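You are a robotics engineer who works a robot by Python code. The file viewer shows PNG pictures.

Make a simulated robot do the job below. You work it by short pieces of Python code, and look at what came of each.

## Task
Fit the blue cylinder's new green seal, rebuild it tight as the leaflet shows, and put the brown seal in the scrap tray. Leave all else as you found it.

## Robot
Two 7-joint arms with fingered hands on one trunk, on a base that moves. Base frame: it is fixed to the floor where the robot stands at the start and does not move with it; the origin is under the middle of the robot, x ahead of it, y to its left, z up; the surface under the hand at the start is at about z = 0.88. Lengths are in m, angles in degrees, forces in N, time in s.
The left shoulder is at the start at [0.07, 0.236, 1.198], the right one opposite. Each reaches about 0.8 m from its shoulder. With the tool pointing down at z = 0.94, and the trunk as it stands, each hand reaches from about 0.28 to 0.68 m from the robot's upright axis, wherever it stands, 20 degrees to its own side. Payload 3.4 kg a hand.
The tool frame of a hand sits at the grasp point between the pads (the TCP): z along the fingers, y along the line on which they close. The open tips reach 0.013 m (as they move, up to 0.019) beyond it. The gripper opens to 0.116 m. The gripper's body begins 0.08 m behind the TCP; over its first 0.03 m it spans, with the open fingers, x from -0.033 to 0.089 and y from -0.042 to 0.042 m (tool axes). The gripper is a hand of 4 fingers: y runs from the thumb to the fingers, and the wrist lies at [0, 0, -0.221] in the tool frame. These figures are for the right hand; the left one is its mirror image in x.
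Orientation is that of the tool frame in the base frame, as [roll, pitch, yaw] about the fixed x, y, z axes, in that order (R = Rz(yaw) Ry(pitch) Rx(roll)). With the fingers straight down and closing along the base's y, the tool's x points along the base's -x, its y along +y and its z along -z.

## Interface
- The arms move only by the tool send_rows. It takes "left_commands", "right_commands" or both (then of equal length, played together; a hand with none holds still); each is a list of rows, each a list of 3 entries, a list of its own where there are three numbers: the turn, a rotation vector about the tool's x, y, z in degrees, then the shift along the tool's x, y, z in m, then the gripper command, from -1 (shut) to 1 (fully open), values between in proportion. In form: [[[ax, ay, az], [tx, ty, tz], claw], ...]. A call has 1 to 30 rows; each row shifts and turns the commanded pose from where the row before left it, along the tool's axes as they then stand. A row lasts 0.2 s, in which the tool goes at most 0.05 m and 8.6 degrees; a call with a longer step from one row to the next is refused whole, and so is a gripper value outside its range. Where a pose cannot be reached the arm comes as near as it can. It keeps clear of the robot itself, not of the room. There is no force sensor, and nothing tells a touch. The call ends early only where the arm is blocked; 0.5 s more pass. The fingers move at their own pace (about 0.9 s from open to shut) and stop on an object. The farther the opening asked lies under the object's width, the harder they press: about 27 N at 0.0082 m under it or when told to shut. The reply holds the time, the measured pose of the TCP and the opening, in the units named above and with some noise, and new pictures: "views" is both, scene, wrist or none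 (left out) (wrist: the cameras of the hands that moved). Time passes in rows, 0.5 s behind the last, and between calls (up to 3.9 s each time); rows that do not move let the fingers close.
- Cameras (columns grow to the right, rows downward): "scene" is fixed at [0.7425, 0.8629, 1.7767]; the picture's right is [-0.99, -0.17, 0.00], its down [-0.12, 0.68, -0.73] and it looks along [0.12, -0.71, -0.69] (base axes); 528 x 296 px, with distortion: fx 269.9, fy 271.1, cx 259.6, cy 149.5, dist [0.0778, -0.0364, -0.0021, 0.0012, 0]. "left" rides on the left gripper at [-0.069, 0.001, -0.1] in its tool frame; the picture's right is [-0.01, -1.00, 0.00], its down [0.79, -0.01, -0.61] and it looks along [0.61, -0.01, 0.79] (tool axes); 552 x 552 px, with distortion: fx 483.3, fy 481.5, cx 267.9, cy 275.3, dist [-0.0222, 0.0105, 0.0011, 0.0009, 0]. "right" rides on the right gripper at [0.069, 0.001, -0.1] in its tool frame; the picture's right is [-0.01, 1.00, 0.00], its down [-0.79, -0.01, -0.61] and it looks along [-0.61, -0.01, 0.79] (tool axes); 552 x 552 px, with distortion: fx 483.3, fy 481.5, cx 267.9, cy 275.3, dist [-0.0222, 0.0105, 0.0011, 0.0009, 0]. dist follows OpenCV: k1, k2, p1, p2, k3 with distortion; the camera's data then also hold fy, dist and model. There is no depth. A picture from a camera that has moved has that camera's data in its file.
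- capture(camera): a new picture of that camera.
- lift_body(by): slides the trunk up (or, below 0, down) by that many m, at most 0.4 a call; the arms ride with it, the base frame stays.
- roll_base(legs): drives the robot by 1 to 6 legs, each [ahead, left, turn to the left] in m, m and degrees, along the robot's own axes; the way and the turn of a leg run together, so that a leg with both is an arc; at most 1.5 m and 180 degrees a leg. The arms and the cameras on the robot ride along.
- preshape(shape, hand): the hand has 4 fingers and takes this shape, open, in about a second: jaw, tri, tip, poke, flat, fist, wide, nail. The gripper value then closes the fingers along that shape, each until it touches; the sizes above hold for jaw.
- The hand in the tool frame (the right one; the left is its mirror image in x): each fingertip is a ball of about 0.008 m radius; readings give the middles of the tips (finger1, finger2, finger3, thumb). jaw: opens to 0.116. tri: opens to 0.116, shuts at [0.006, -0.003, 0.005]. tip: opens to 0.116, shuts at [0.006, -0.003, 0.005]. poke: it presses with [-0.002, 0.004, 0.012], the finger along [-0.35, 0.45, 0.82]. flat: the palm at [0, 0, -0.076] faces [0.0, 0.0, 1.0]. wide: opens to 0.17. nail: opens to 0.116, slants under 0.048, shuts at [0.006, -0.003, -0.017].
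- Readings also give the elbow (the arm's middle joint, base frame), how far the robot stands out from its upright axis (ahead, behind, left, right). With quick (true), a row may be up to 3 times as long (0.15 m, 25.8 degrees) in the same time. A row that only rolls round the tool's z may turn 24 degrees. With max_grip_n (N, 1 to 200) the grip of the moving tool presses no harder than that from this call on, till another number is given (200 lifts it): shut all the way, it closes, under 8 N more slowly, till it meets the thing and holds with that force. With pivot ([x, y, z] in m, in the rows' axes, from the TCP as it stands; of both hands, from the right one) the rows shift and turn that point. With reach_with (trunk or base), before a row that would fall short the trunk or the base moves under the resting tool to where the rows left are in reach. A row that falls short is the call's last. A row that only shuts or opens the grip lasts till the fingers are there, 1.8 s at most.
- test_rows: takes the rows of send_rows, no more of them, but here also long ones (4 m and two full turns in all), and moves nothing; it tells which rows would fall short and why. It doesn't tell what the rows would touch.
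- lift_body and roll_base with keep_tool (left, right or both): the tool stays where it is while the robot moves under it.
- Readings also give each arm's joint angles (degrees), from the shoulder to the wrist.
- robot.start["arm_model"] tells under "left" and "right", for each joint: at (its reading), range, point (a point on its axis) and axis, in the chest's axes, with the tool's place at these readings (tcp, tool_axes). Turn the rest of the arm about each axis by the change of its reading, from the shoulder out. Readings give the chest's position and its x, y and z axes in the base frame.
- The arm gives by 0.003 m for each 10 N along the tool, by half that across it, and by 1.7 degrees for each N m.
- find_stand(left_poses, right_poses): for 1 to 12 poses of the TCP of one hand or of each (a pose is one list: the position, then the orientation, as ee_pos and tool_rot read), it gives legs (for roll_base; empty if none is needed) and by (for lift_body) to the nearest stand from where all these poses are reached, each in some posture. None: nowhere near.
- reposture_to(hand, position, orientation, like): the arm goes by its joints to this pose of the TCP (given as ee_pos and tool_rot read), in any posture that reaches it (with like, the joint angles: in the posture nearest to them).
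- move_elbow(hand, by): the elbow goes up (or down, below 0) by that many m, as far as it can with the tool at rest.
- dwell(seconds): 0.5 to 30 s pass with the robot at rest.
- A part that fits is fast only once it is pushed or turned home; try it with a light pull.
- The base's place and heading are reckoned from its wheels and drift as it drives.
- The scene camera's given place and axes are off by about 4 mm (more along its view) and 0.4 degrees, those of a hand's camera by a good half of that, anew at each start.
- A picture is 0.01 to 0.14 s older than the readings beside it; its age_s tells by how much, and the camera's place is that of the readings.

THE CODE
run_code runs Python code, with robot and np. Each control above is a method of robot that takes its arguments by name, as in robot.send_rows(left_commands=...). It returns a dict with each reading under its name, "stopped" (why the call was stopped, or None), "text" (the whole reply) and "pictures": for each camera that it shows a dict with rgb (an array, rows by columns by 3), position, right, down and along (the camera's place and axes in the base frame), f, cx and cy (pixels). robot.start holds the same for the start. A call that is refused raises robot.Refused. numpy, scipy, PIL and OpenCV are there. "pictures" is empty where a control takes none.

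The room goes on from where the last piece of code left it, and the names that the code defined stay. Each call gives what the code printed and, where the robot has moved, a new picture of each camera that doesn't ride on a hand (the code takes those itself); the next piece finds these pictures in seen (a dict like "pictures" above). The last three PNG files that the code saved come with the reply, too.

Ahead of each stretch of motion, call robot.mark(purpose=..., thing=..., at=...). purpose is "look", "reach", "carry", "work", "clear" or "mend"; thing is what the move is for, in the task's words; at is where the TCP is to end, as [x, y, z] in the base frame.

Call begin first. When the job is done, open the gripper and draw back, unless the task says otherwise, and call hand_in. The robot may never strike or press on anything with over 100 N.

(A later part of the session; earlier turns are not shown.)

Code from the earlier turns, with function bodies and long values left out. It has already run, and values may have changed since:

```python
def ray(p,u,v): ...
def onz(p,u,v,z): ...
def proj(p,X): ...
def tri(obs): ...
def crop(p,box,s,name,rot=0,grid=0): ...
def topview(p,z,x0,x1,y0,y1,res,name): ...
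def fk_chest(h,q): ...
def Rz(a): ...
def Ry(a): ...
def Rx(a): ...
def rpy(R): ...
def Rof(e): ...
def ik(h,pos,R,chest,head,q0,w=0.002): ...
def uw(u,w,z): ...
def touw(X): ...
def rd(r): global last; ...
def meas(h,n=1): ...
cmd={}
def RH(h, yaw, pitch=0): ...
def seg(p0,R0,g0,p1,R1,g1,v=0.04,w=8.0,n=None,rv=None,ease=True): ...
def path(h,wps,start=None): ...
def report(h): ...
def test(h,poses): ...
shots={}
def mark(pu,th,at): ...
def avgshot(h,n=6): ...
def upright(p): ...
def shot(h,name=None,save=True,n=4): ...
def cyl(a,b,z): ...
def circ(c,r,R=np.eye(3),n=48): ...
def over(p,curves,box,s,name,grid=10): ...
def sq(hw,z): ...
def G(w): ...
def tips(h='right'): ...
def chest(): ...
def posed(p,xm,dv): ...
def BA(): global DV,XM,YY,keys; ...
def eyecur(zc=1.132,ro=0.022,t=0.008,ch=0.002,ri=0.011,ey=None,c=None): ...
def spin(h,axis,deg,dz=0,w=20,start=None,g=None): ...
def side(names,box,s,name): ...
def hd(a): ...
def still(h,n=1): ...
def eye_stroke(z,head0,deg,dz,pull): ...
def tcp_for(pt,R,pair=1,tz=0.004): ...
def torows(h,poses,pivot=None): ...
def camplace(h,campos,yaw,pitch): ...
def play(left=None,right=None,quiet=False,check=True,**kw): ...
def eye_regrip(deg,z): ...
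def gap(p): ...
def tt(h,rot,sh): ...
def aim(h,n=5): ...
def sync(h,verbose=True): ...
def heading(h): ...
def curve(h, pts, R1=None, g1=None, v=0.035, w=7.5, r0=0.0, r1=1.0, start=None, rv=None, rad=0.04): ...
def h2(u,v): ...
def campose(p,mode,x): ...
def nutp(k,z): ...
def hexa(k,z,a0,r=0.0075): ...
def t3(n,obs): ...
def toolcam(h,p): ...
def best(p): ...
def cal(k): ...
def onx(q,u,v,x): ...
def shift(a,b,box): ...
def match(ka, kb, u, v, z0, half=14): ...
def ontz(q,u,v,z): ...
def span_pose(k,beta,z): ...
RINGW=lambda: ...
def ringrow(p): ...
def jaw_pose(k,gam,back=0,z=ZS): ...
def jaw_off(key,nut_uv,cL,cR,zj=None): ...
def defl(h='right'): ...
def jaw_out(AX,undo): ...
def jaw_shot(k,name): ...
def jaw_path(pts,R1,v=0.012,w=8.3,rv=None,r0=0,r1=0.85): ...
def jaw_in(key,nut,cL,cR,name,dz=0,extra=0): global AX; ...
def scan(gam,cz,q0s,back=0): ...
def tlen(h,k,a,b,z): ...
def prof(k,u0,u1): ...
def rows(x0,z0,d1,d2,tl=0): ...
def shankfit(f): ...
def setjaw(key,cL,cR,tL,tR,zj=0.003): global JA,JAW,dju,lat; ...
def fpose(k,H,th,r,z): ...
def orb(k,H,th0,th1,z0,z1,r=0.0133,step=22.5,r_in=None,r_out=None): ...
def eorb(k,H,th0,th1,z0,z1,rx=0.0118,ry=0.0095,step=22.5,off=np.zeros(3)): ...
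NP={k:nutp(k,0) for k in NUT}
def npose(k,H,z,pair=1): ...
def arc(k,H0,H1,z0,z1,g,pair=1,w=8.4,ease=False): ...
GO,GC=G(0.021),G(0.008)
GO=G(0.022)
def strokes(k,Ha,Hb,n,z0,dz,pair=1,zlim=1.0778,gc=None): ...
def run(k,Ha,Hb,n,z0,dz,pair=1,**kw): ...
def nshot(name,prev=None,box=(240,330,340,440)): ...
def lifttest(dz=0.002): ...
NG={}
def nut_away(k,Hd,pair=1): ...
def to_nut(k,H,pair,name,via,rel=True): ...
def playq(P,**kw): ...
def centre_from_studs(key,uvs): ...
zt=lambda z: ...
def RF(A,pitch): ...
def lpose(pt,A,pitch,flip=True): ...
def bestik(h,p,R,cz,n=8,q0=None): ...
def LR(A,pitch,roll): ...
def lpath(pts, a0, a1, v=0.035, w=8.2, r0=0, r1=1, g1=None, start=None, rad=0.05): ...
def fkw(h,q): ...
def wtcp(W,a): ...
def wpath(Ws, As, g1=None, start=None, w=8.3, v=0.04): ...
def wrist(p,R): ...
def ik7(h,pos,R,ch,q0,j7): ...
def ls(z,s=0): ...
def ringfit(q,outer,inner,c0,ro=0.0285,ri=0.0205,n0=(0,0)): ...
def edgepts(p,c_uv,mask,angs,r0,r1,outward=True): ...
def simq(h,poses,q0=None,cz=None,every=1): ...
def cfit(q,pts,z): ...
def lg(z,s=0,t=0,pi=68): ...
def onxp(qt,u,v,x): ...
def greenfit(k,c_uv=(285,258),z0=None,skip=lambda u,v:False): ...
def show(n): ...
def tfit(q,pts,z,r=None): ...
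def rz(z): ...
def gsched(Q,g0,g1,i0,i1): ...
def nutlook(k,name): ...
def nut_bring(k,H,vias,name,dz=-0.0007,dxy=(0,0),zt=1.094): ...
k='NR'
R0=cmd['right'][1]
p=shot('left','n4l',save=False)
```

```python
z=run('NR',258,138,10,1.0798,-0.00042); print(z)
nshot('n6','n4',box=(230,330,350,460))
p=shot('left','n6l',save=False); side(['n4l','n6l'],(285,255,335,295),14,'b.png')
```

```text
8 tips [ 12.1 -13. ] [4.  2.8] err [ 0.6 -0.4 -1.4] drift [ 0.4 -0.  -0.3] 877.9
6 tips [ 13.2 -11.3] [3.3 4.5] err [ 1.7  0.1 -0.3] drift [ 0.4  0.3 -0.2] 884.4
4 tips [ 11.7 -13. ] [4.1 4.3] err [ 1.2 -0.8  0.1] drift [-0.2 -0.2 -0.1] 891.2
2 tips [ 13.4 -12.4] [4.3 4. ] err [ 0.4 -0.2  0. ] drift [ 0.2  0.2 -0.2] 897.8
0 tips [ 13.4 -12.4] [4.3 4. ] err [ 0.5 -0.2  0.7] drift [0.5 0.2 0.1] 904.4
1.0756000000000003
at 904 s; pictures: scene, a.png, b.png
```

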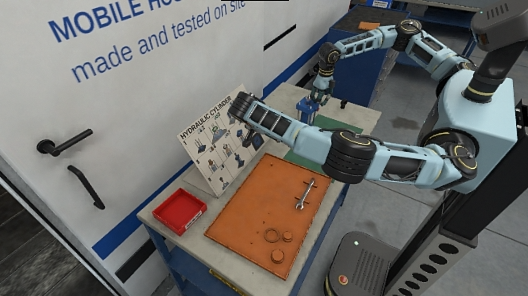

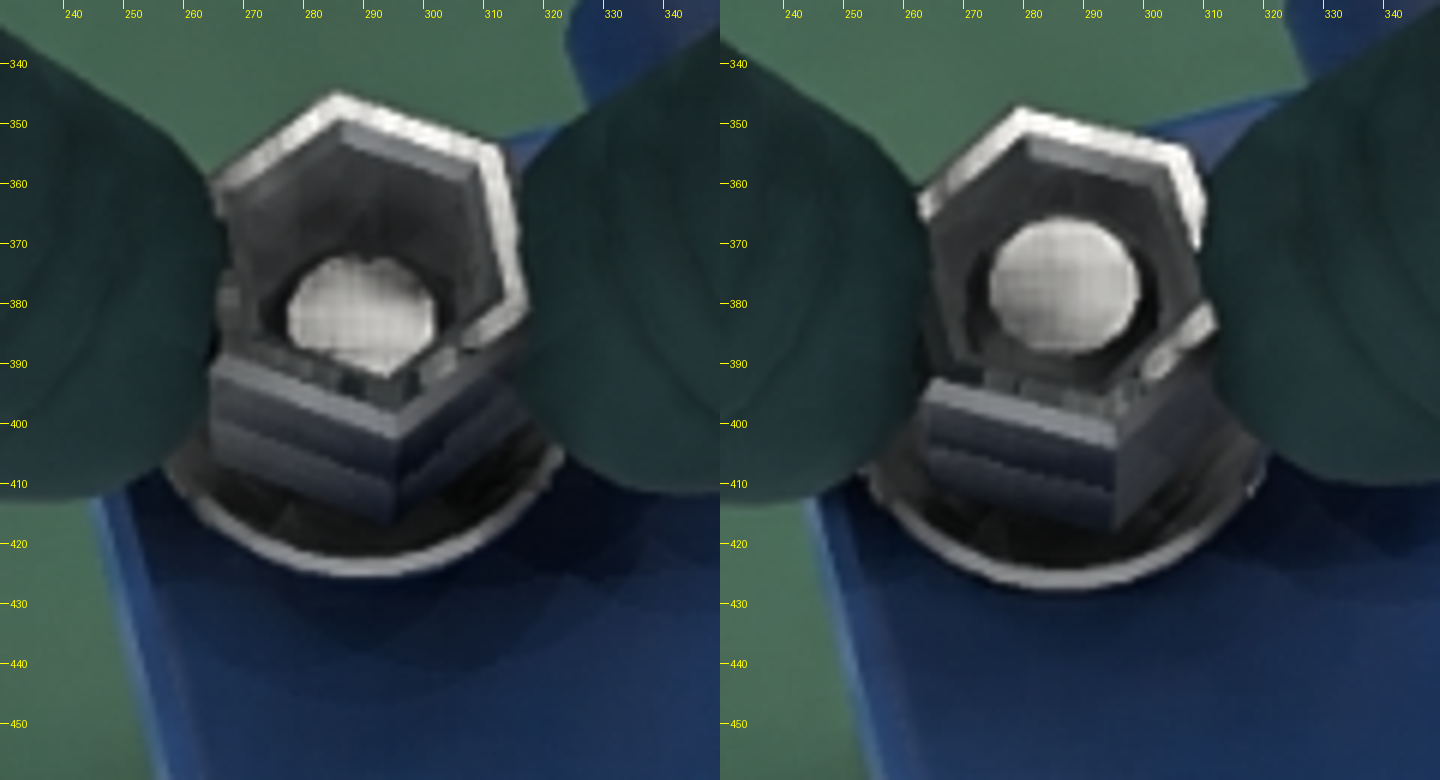

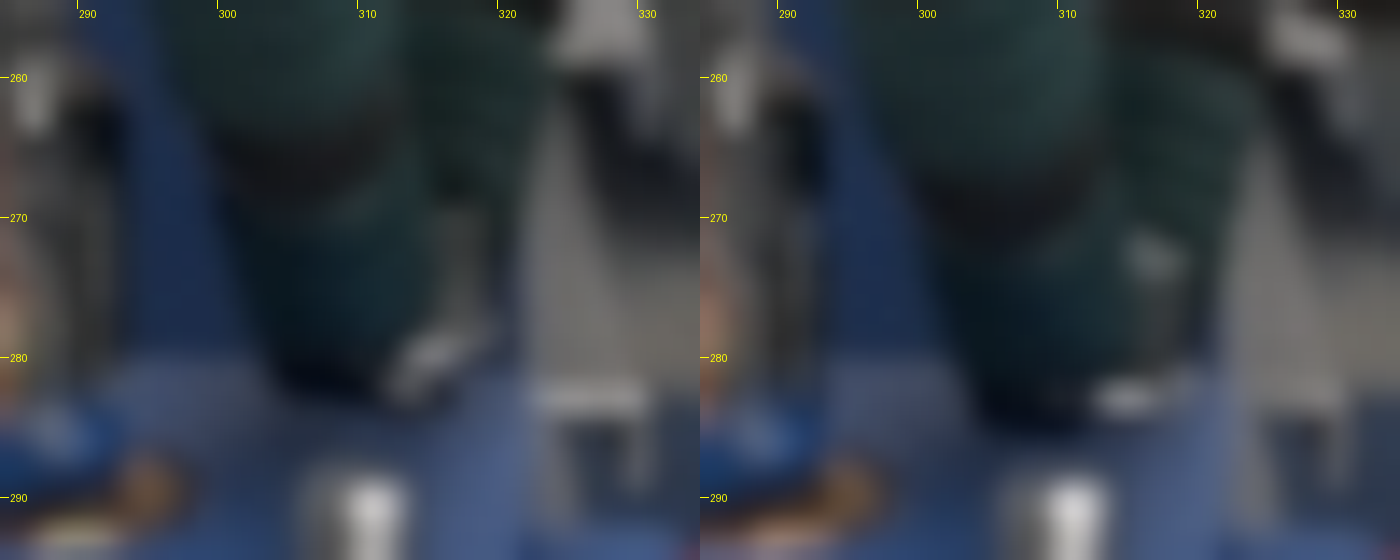

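```python
for k_ in ['r112','r113','r114','r115','r116','r117','r118','r119','r123','r124','r125','r135','r136','r137','r138','r139','n6']:
    p=shots[k_]; v=-p['R'][:,0]; print(k_,p['tcp'],round(np.degrees(np.arctan2(v[1],v[0]))%360))
side(['r135','r136','r137','r138','r139','n6'],(245,335,330,440),4,'a.png')
```

```text
r112 [ 0.6947 -0.1301  1.0911] 141
r113 [ 0.7136 -0.1411  1.0879] 140
r114 [ 0.6933 -0.146   1.0938] 85
r115 [ 0.6729 -0.1606  1.0782] 168
r116 [ 0.7039 -0.15    1.0775] 48
r117 [ 0.6726 -0.1611  1.0775] 168
r118 [ 0.6697 -0.1603  1.0775] 168
r119 [ 0.6724 -0.162   1.0805] 168
r123 [ 0.7592 -0.2009  1.0935] 327
r124 [ 0.7619 -0.1864  1.0788] 12
r125 [ 0.75   -0.1727  1.0769] 67
r135 [ 0.6473 -0.2151  1.0925] 181
r136 [ 0.6617 -0.2354  1.0771] 258
r137 [ 0.6607 -0.2351  1.0792] 258
r138 [ 0.662  -0.2348  1.0816] 258
r139 [ 0.6609 -0.2354  1.084 ] 258
n6 [ 0.6521 -0.2037  1.0772] 138
at 904 s; pictures: none, as the robot has not moved
```

```python
side(['r115','r116','r136','r137','n6'],(250,338,326,435),5,'cmp1.png')
```

```text
at 904 s; pictures: cmp1.png
```

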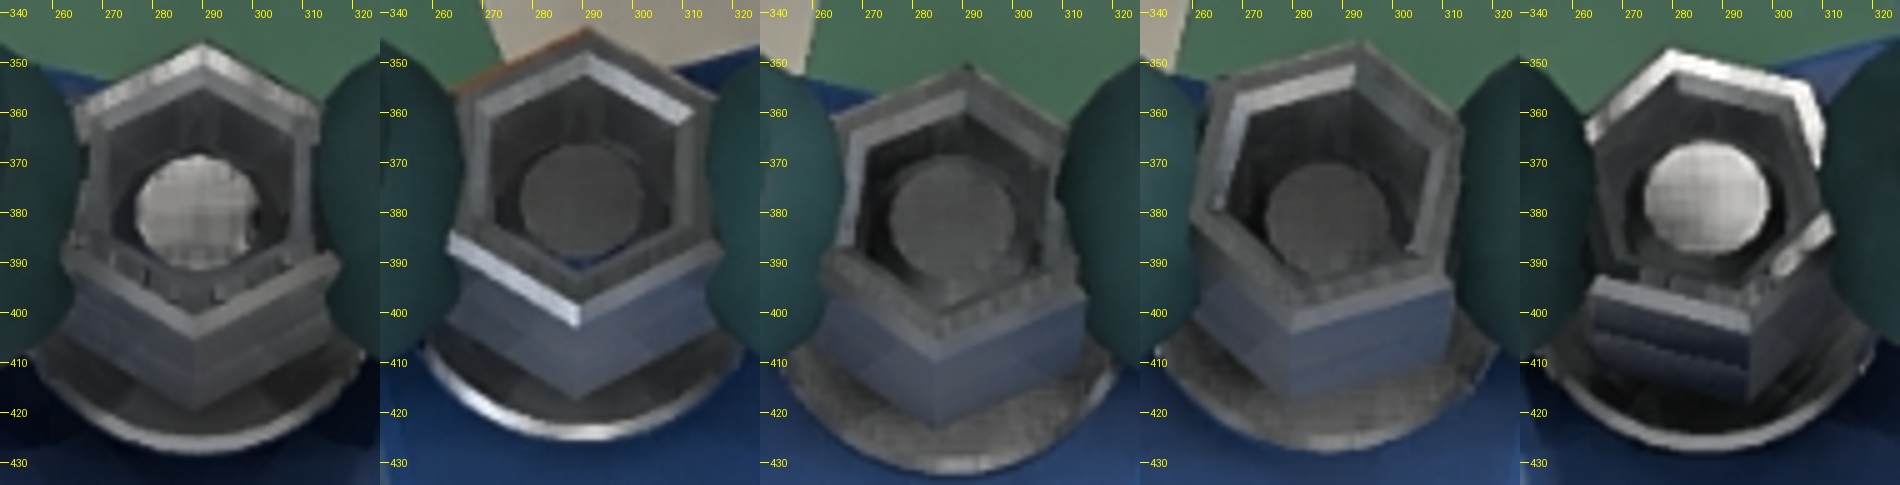

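```python
z=run('NR',258,138,1,1.0772,0,zlim=1.0772); nshot('n7','n6',box=(230,330,350,460))
```

```text
0 tips [ 10.7 -13.9] [3.4 2.9] err [-0.1  1.3  0.3] drift [ 0.3 -0.1 -0.1] 908.1
at 908 s; pictures: scene, a.png
```

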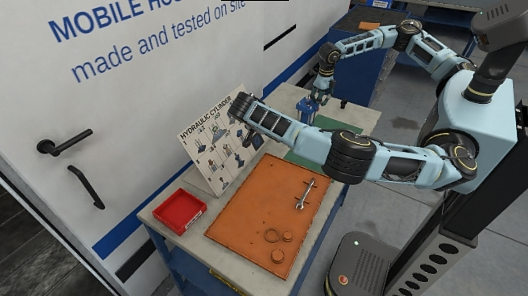

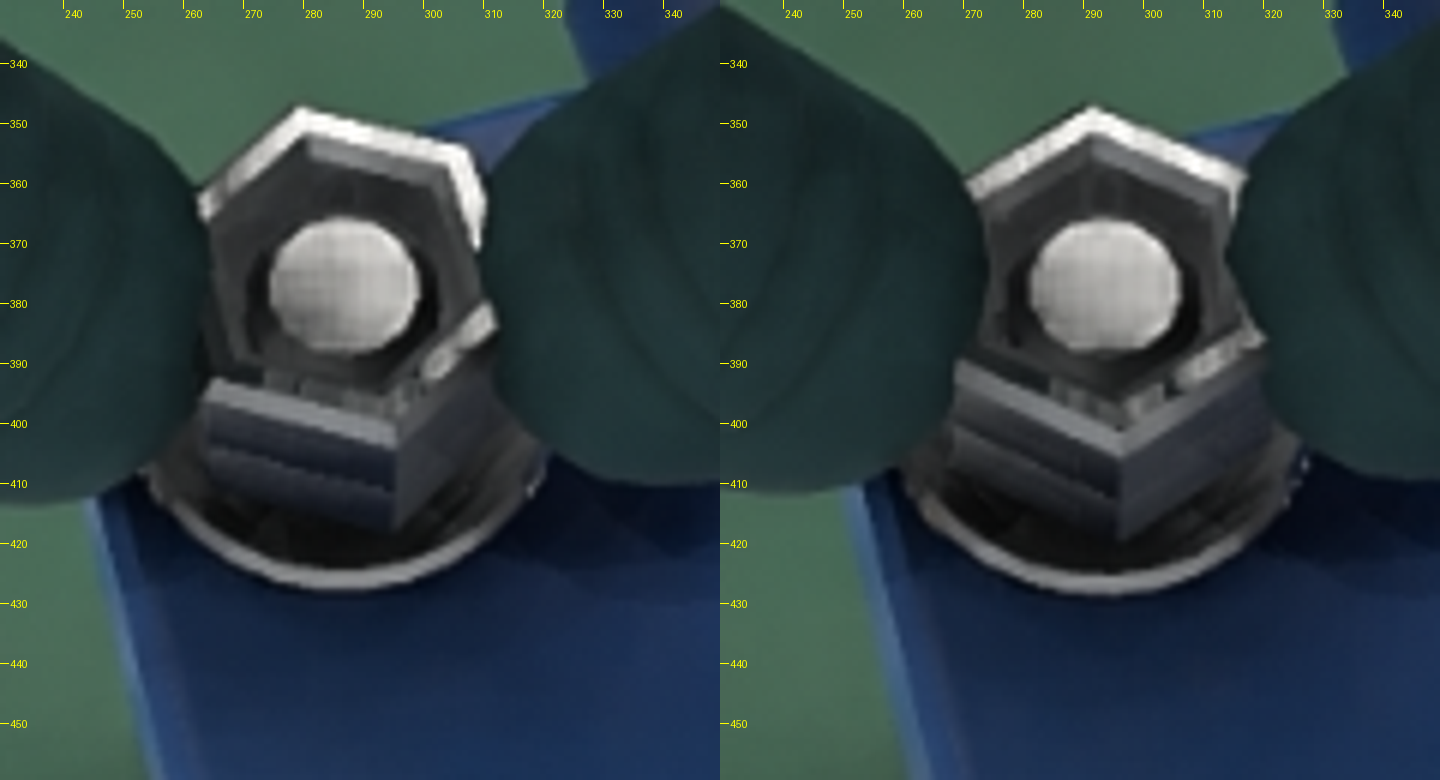

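```python
def back_close(k,H0,H1,z,pair=1):
    D=H1-H0; n=max(2,int(np.ceil(abs(D)/24)))
    P=[(*npose(k,H0-np.sign(D)*0.7,z,pair),GO)]+[(*npose(k,H0+D*(i+1)/(n+1),z,pair),GO) for i in range(n)]+[(*npose(k,H1+np.sign(D)*0.7,z,pair),G(0.017)),(*npose(k,H1,z,pair),GC)]
    return P
def turn(k,H0,H1,z,pair=1,w=15):
    n=max(2,int(np.ceil(abs(H1-H0)/w))); return [(*npose(k,H0+(H1-H0)*(i+1)/n,z,pair),GC) for i in range(n)]
playq(back_close('NR',138,198,1.0772)+turn('NR',198,168,1.0772)); sync('right',False); defl(); nshot('n8','n7',box=(230,330,350,460))
```

```text
tool-frame err mm [-0.1  0.9  0.2] deg [ 0.  -0.2  0. ] tips y [12.3, 6.3, -5.5, -12.1] z [4.0, 3.1, 3.2, 4.3]
at 910 s; pictures: scene, a.png
```

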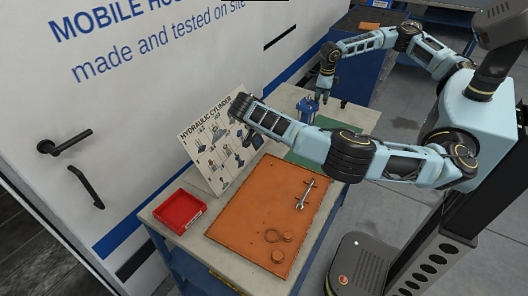

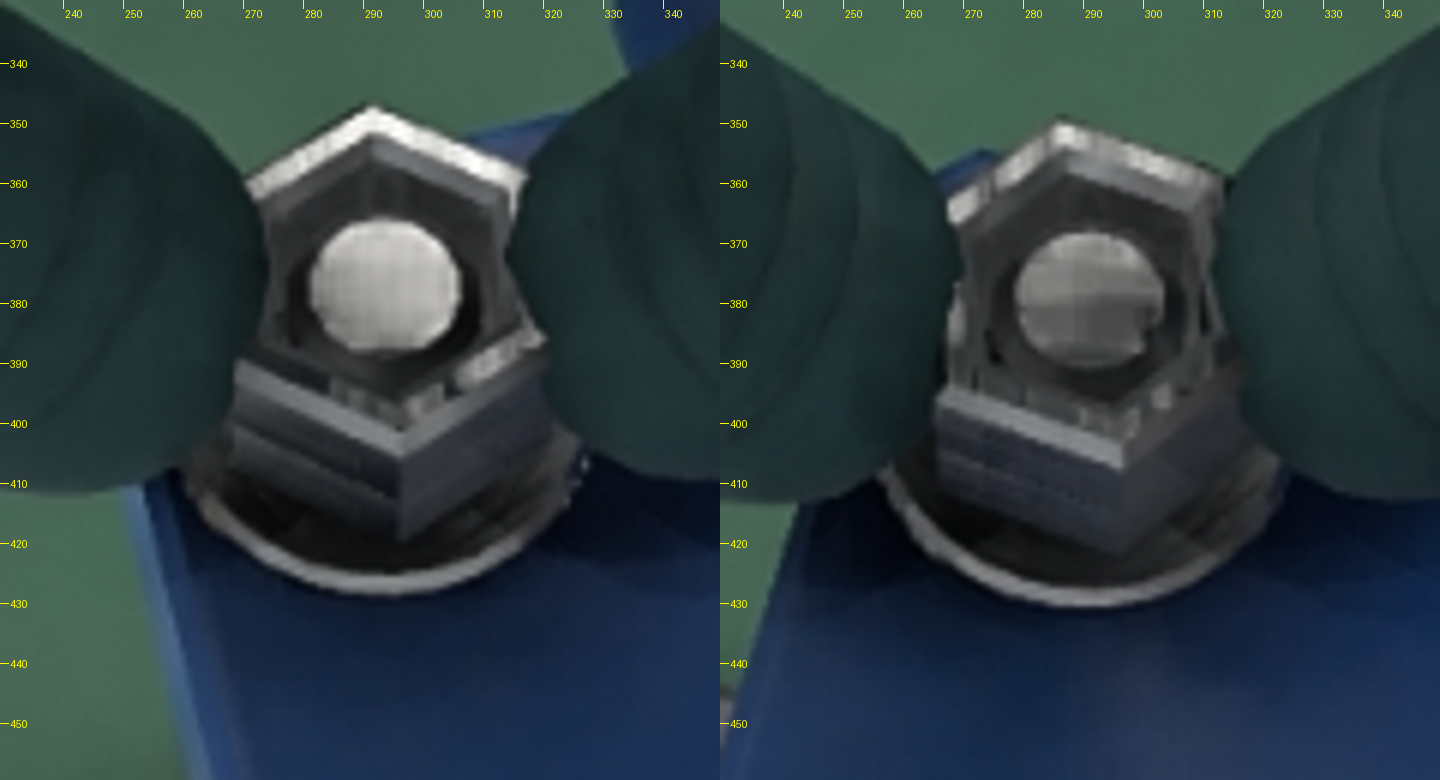

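```python
playq(turn('NR',168,138,1.0772)+back_close('NR',138,258,1.0772)+turn('NR',258,168,1.0772,w=19)); sync('right',False); defl(); nshot('n9','n8',box=(230,330,350,460))
```

```text
tool-frame err mm [-4.   0.1 -0.6] deg [-0.1 -0.6 -1. ] tips y [13.0, 11.8, -10.7, -17.4] z [5.0, 5.0, 3.6, 6.5]
at 914 s; pictures: scene, a.png
```

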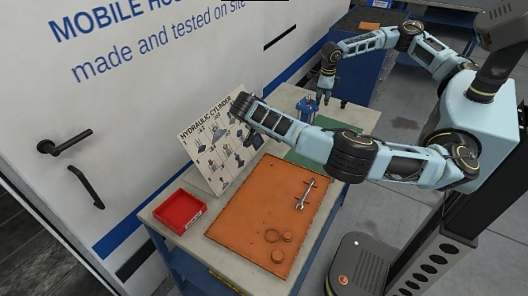

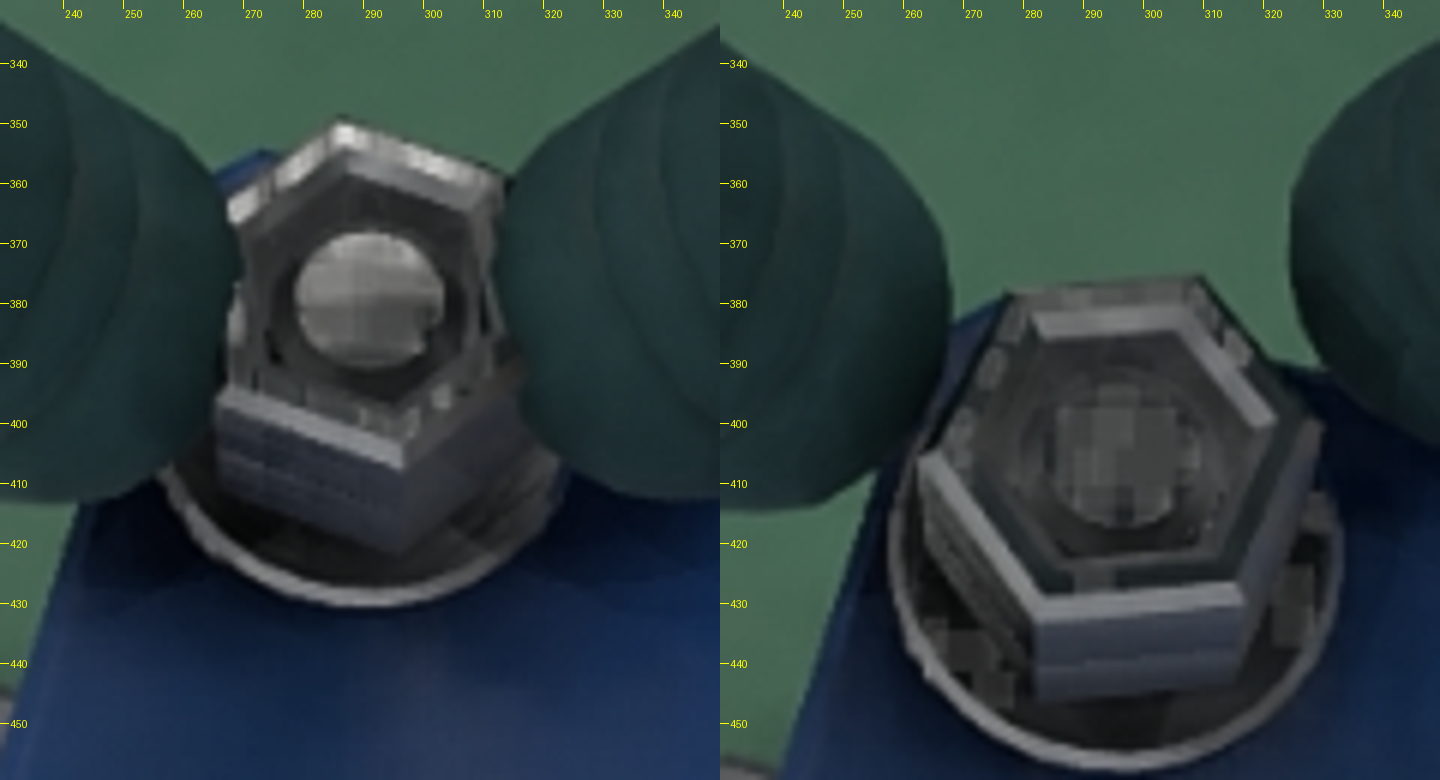

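```python
p=shot('left','n9l',save=False)
p0,R0=cmd['right']
mark('clear','nut',p0+[0,0,0.012])
play(right=[(p0,R0,G(0.028)),(p0+[0,0,0.004],R0,G(0.028)),(p0+[0,0,0.010],R0,G(0.028))]); sync('right',False); defl()
nshot('n10','n9',box=(230,330,350,460))
p=shot('left','n10l',save=False); side(['hd4l','n9l','n10l'],(205,235,355,495),4,'b.png')
```

```text
right pos [ 0.6474 -0.213   1.0882] err mm [1.5 0.1 1.2] deg [-0.1  0.  -0. ] w 0.0268 q [106.9, 39.5, -108.0, 89.3, -77.0, 83.3, -52.0] t 915.7
  tool-frame err mm [ 1.4 -0.6 -1.2] deg [-0.1 -0.  -0. ] tips y [21.4, 22.2, -22.1, -22.8] z [5.5, 4.6, 5.4, 4.5]
at 916 s; pictures: scene, a.png, b.png
```

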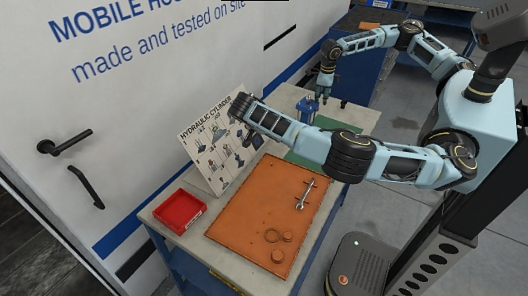

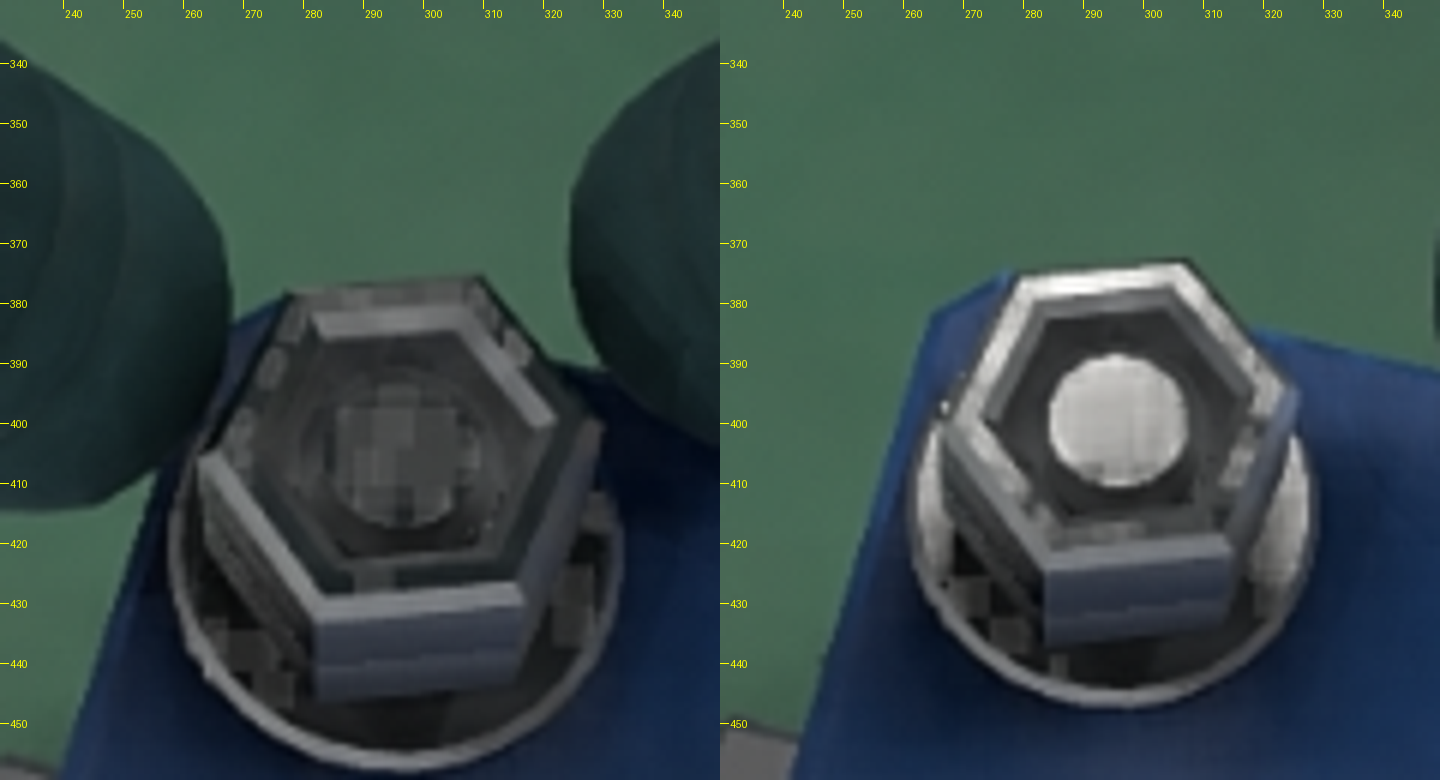

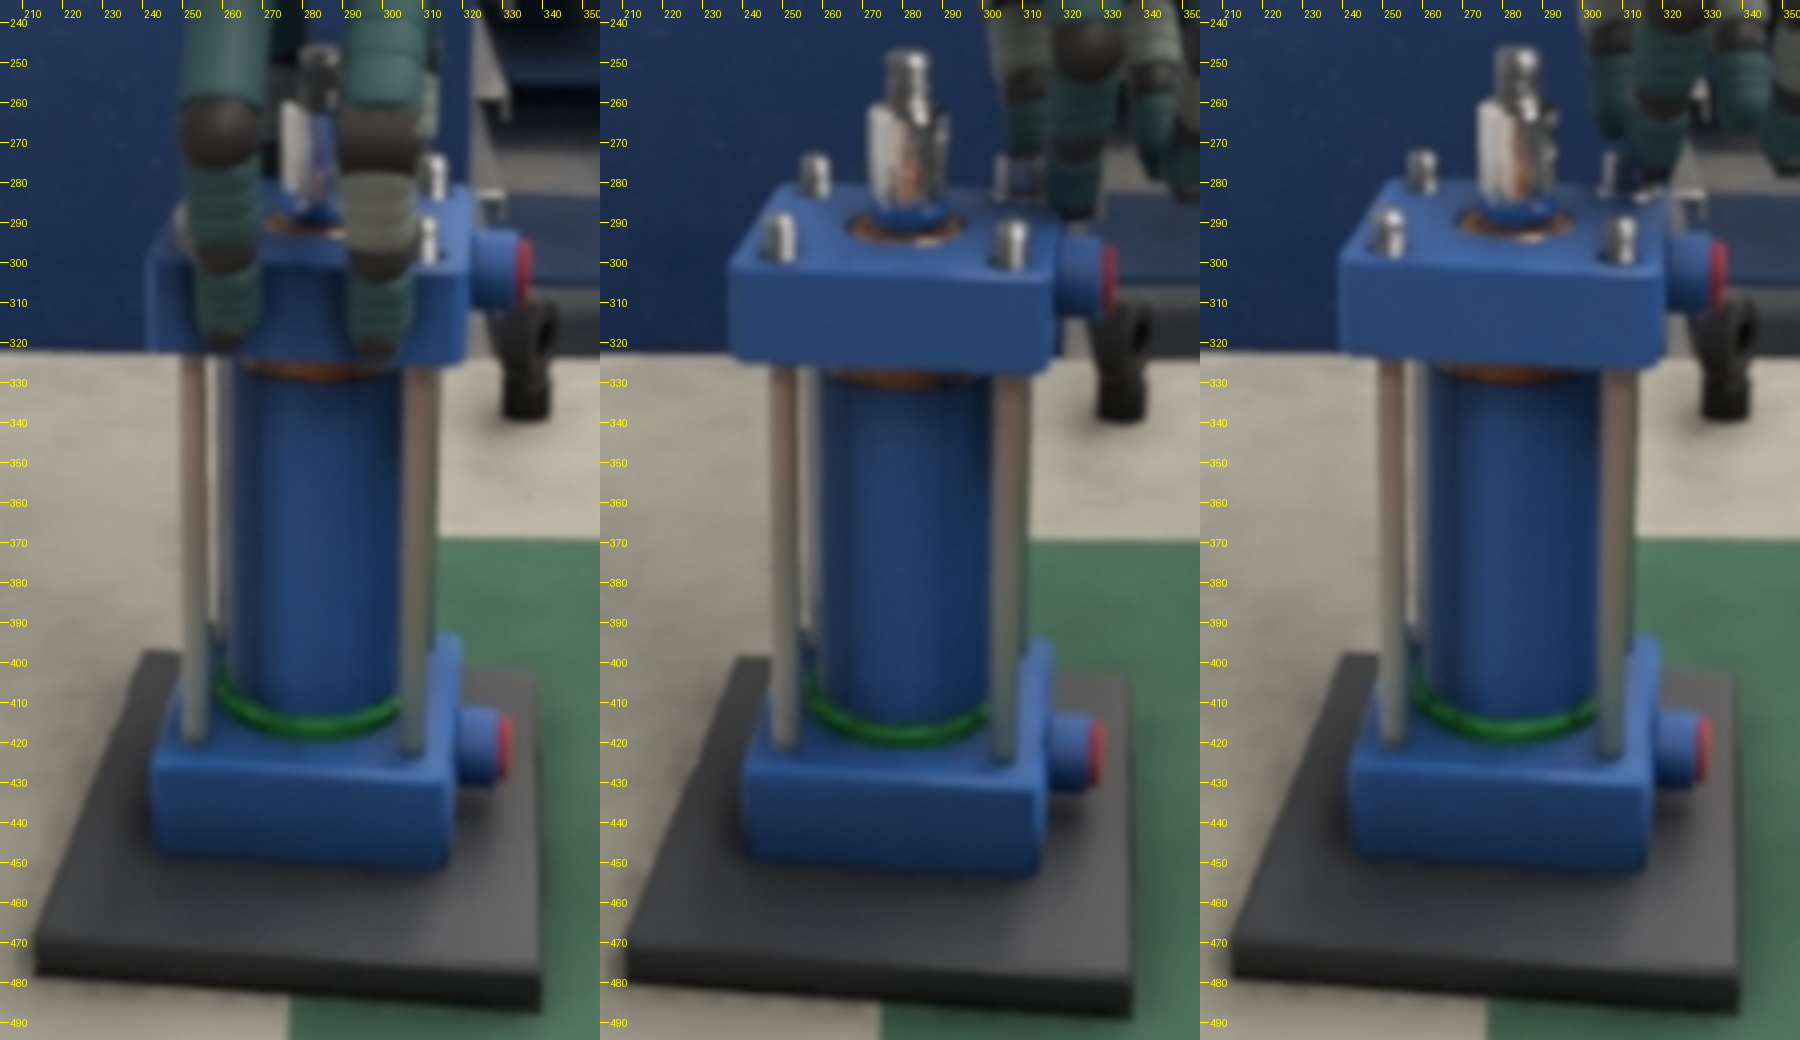

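```python
def nut_fetch(k,vias,name,r0=0.1,r1=0.9):
    p1,R1,pair=NG[k]; p1=p1+[0,0,-0.0005]; mark('reach','nut',p1)
    Q=curve('right',vias+[p1+[0,0,0.07],p1],R1,G(0.026),v=0.035,w=8.3,r0=r0,r1=r1,rad=0.035)
    play(right=Q); nutlook(k,name)
p0=cmd['right'][0]
nut_fetch('FR',[p0+0.06*hd(150)+[0,0,0.008]],'m1')
```

```text
right pos [ 0.547  -0.1074  0.894 ] err mm [-0.2  0.9  1. ] deg [ 0.1 -0.1 -0.1] w 0.0252 q [89.9, 35.6, -121.3, 110.7, -102.4, 60.8, -12.4] t 918.3
  tool-frame err mm [-0.4 -0.1 -1. ] deg [0.1 0.1 0.1] tips y [21.4, 20.9, -20.4, -20.8] z [5.2, 5.2, 5.0, 4.4]
at 918 s; pictures: scene, a.png
```

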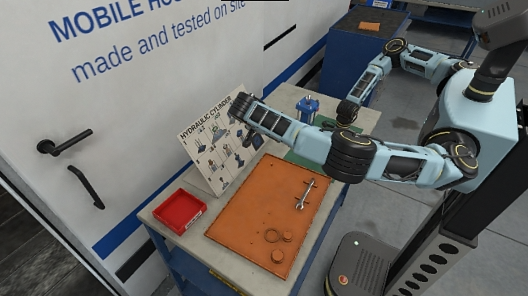

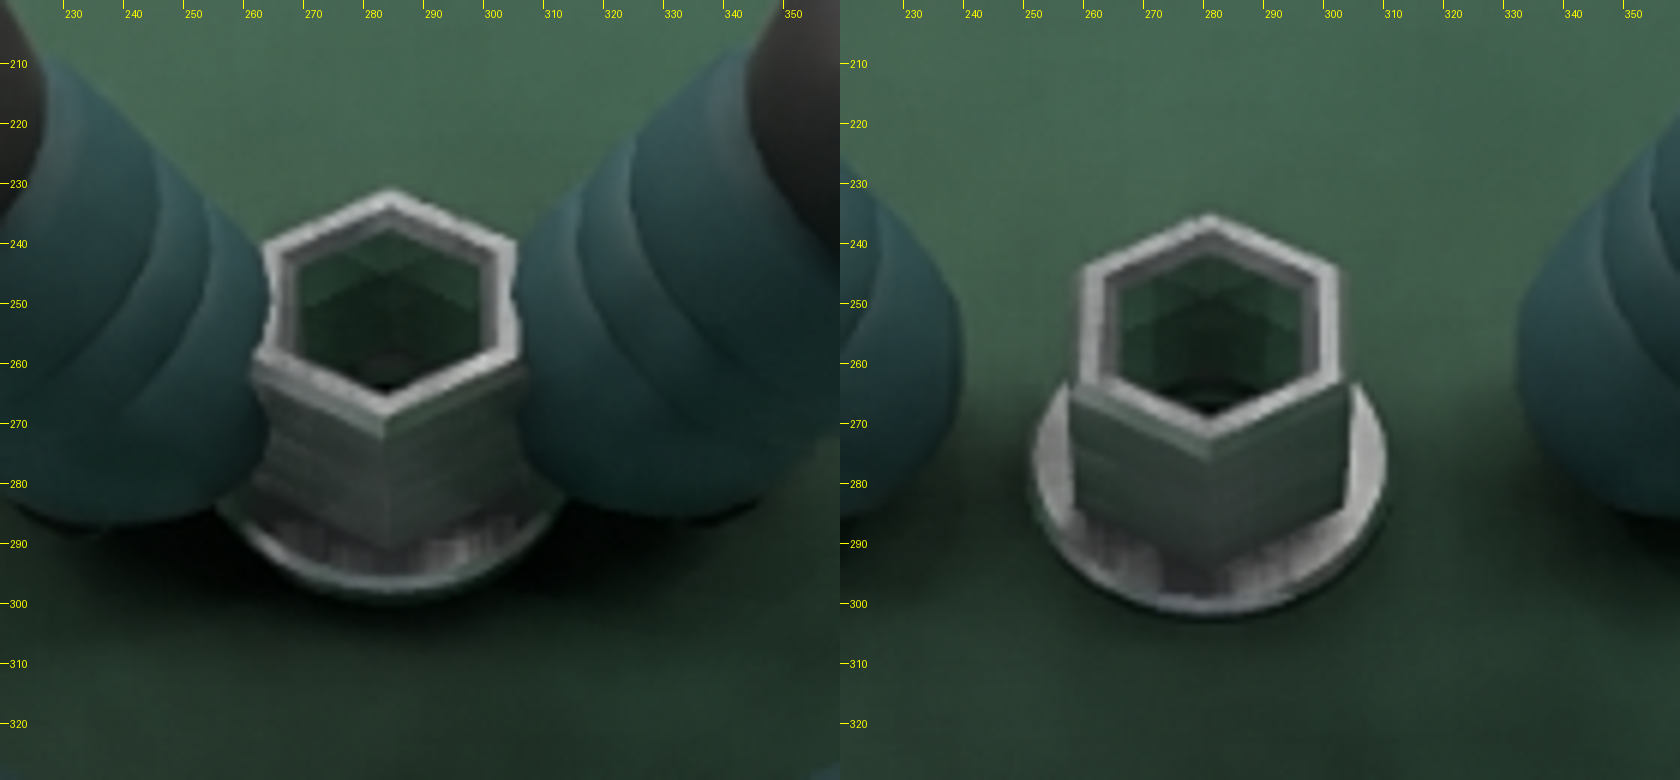

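```python
pf=npose('FR',168,1.155,-1)[0]
nut_bring('FR',168,[np.array([0.62,-0.165,1.155]),pf],'m2',dz=-0.0004,dxy=(0.0005,0.0007))
```

```text
tips [  4.7  12.5 -11.8  -9.1]
right pos [ 0.7355 -0.2467  1.0949] err mm [-0.4 -0.6  0.9] deg [-0.  0. -0.] w 0.0123 q [100.7, 21.2, -105.1, 51.4, -75.3, 87.4, -70.3] t 924.3
  tool-frame err mm [ 0.3  0.4 -1. ] deg [ 0. -0. -0.] tips y [4.7, 12.0, -11.8, -9.1] z [1.3, 3.6, 3.0, 2.3]
at 924 s; pictures: scene, a.png, b.png
```

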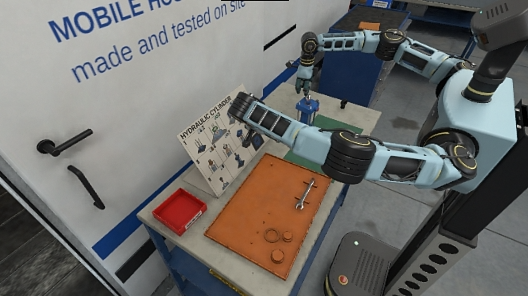

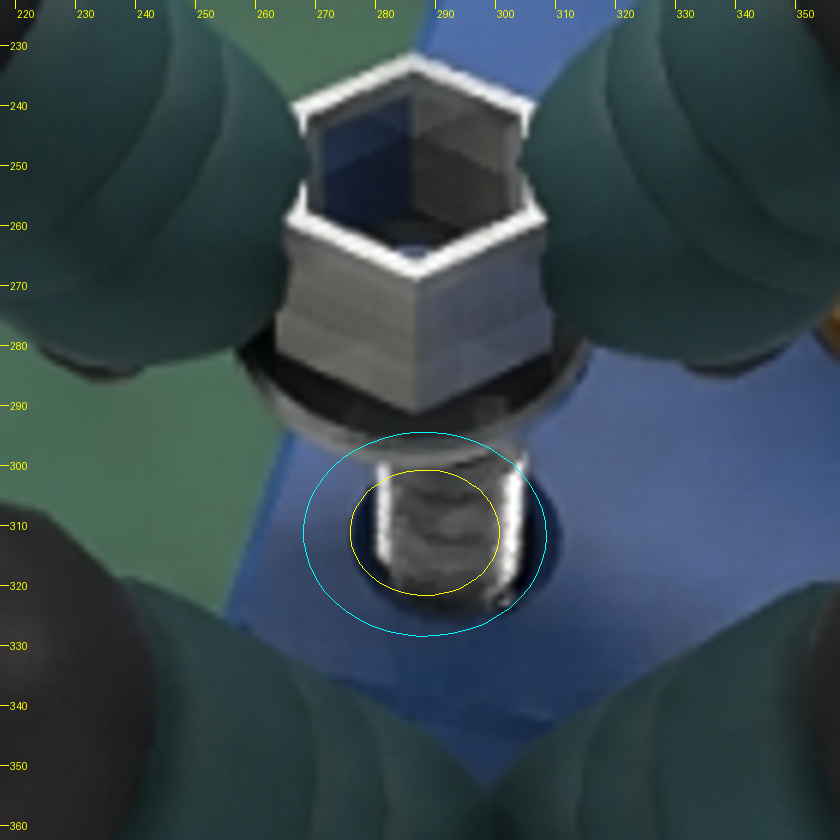

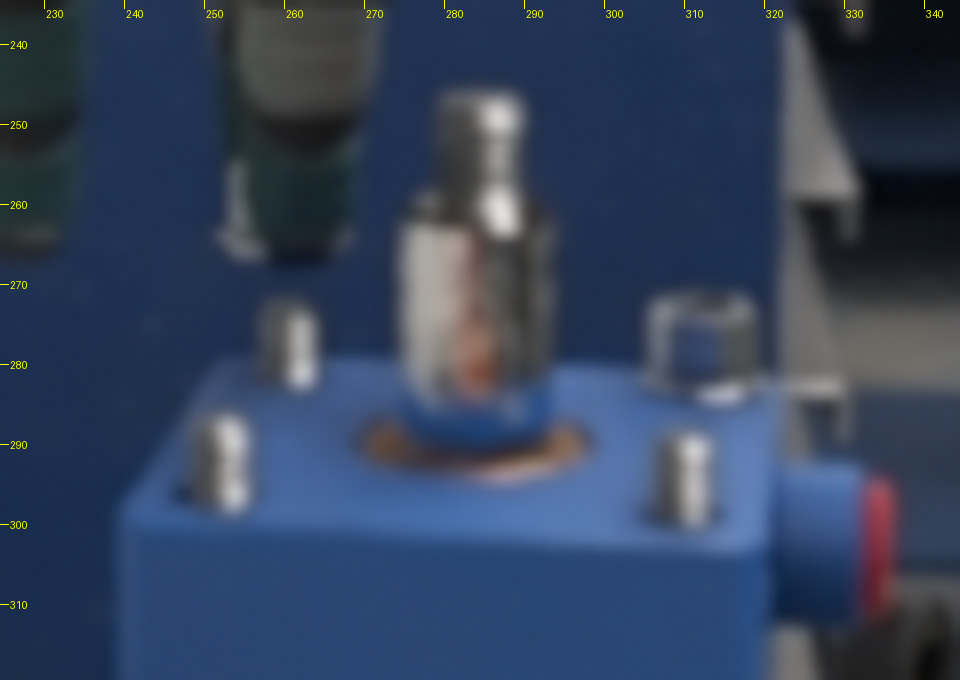

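```python
k='FR'; R0=cmd['right'][1]; NP[k]=NP[k]+R0@[0,-0.0012,0]; NP[k][2]=0
mark('work','nut',npose(k,168,1.081,-1)[0])
play(right=[(*npose(k,168,z,-1),GC) for z in (1.092,1.089,1.086,1.083,1.081)]); defl()
nshot('m3','m2',box=(230,215,350,335))
```

```text
right pos [ 0.7361 -0.2466  1.0817] err mm [-0.1 -1.7  0.7] deg [ 0.   0.1 -0. ] w 0.0123 q [99.2, 20.5, -105.3, 50.7, -75.7, 86.2, -70.3] t 925.6
  tool-frame err mm [ 0.3  1.6 -0.7] deg [-0.  -0.1  0. ] tips y [4.7, 12.0, -11.8, -9.1] z [1.3, 3.6, 3.0, 2.3]
at 926 s; pictures: scene, a.png
```

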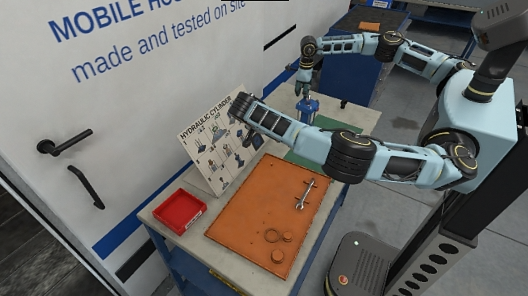

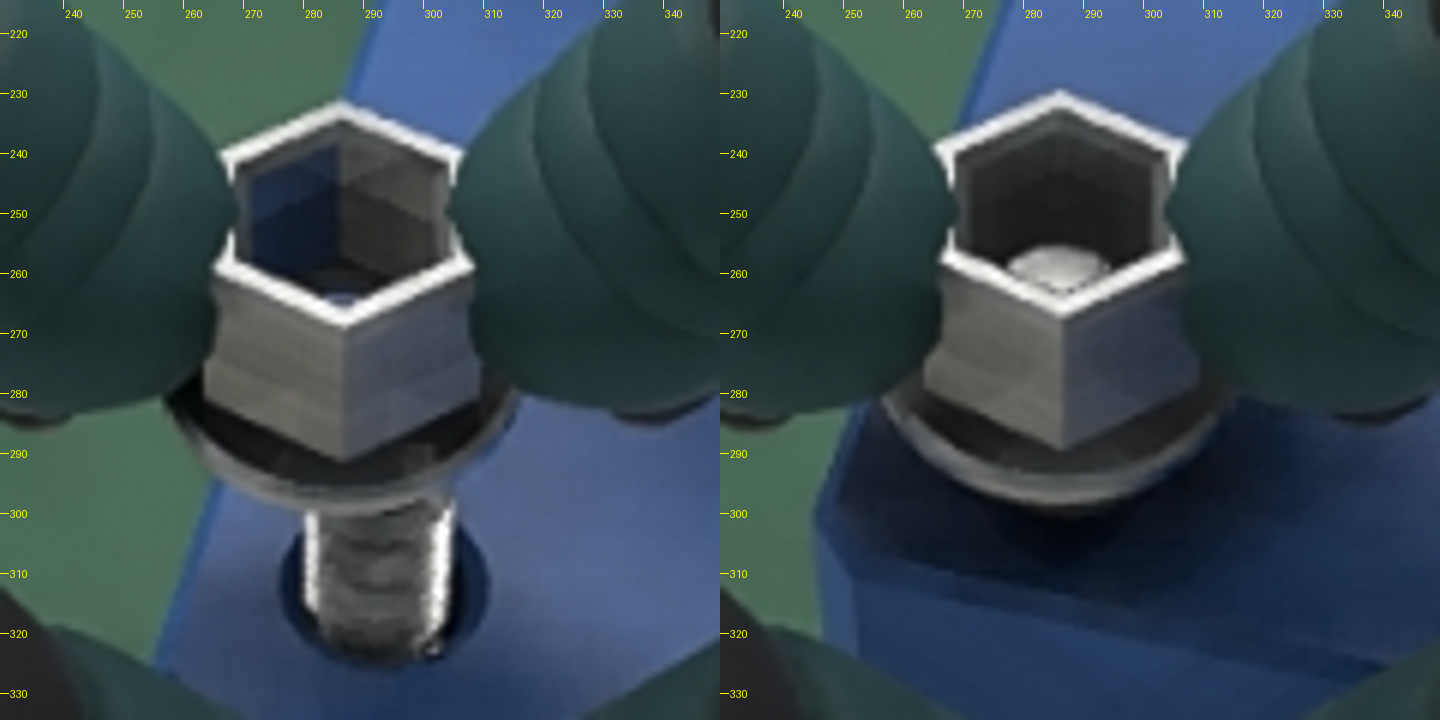

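```python
def first_stroke(k,H,pair,name,prev):
    P=[(*npose(k,H-120*f,1.0806-0.0004*f,pair),GC) for f in (0.04,0.14,0.28,0.43,0.58,0.73,0.87,0.96,1.0)]
    P+=[(*npose(k,H-120,z,pair),GC) for z in (1.0812,1.0824)]
    playq(P); sync('right',False); defl()
    nshot(name,prev,box=(230,215,350,335) if pair<0 else (230,330,350,460))
first_stroke('FR',168,-1,'m4','m3')
```

```text
tool-frame err mm [-0.5  0.9  0.8] deg [ 0.1 -0.2  0. ] tips y [4.7, 12.0, -11.8, -9.1] z [1.3, 3.6, 3.0, 2.3]
at 928 s; pictures: scene, a.png
```

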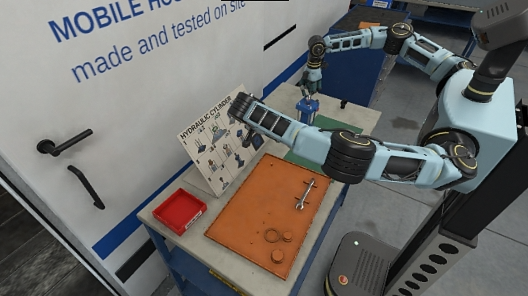

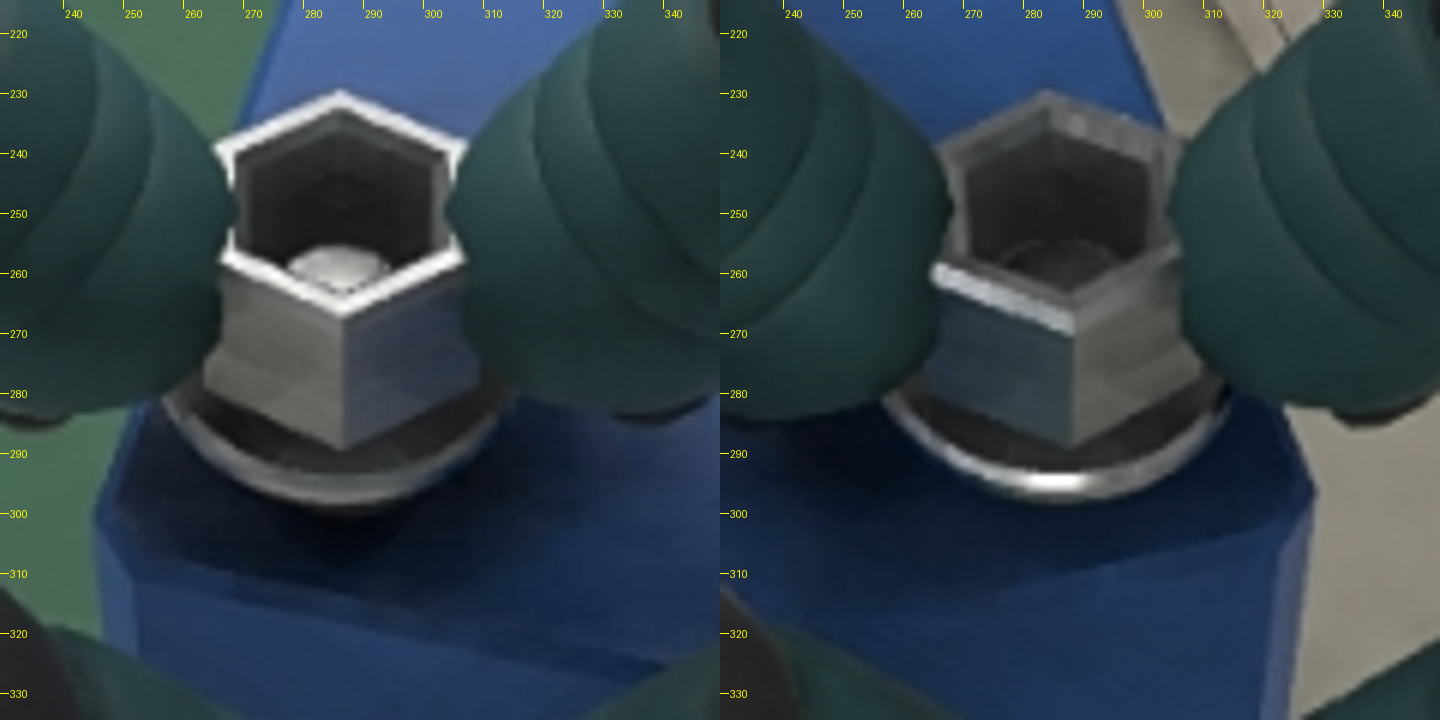

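```python
z=run('FR',168,48,11,1.0798,-0.00042,-1,zlim=1.0775); print(z)
nshot('m5','m4',box=(230,215,350,335))
```

```text
9 tips [ 12. -13.] [3.6 3.2] err [-1.1 -1.2 -0.3] drift [-0.6 -0.1 -0.4] 934.5
7 tips [ 12.  -13.1] [3.6 3.7] err [ 0.6 -0.3 -0.4] drift [-0.2  0.6 -0.3] 941.0
5 tips [ 13.2 -13.1] [3.4 3.7] err [ 1.   0.4 -0.7] drift [0.6 0.2 0.1] 947.6
3 tips [ 12.7 -13.3] [5.3 4.6] err [ 0.5  0.2 -0.9] drift [-0.3  0.4  0.1] 954.2
1 tips [ 11.8 -11.6] [3.1 3.9] err [ 3.5 -1.1 -0.3] drift [0.1 0.1 0.1] 960.9
0 tips [ 11.8 -12. ] [3.1 3.6] err [-0.3 -0.  -1.1] drift [-0.1  0.3 -0.1] 964.5
1.0751800000000002
at 965 s; pictures: scene, a.png
```

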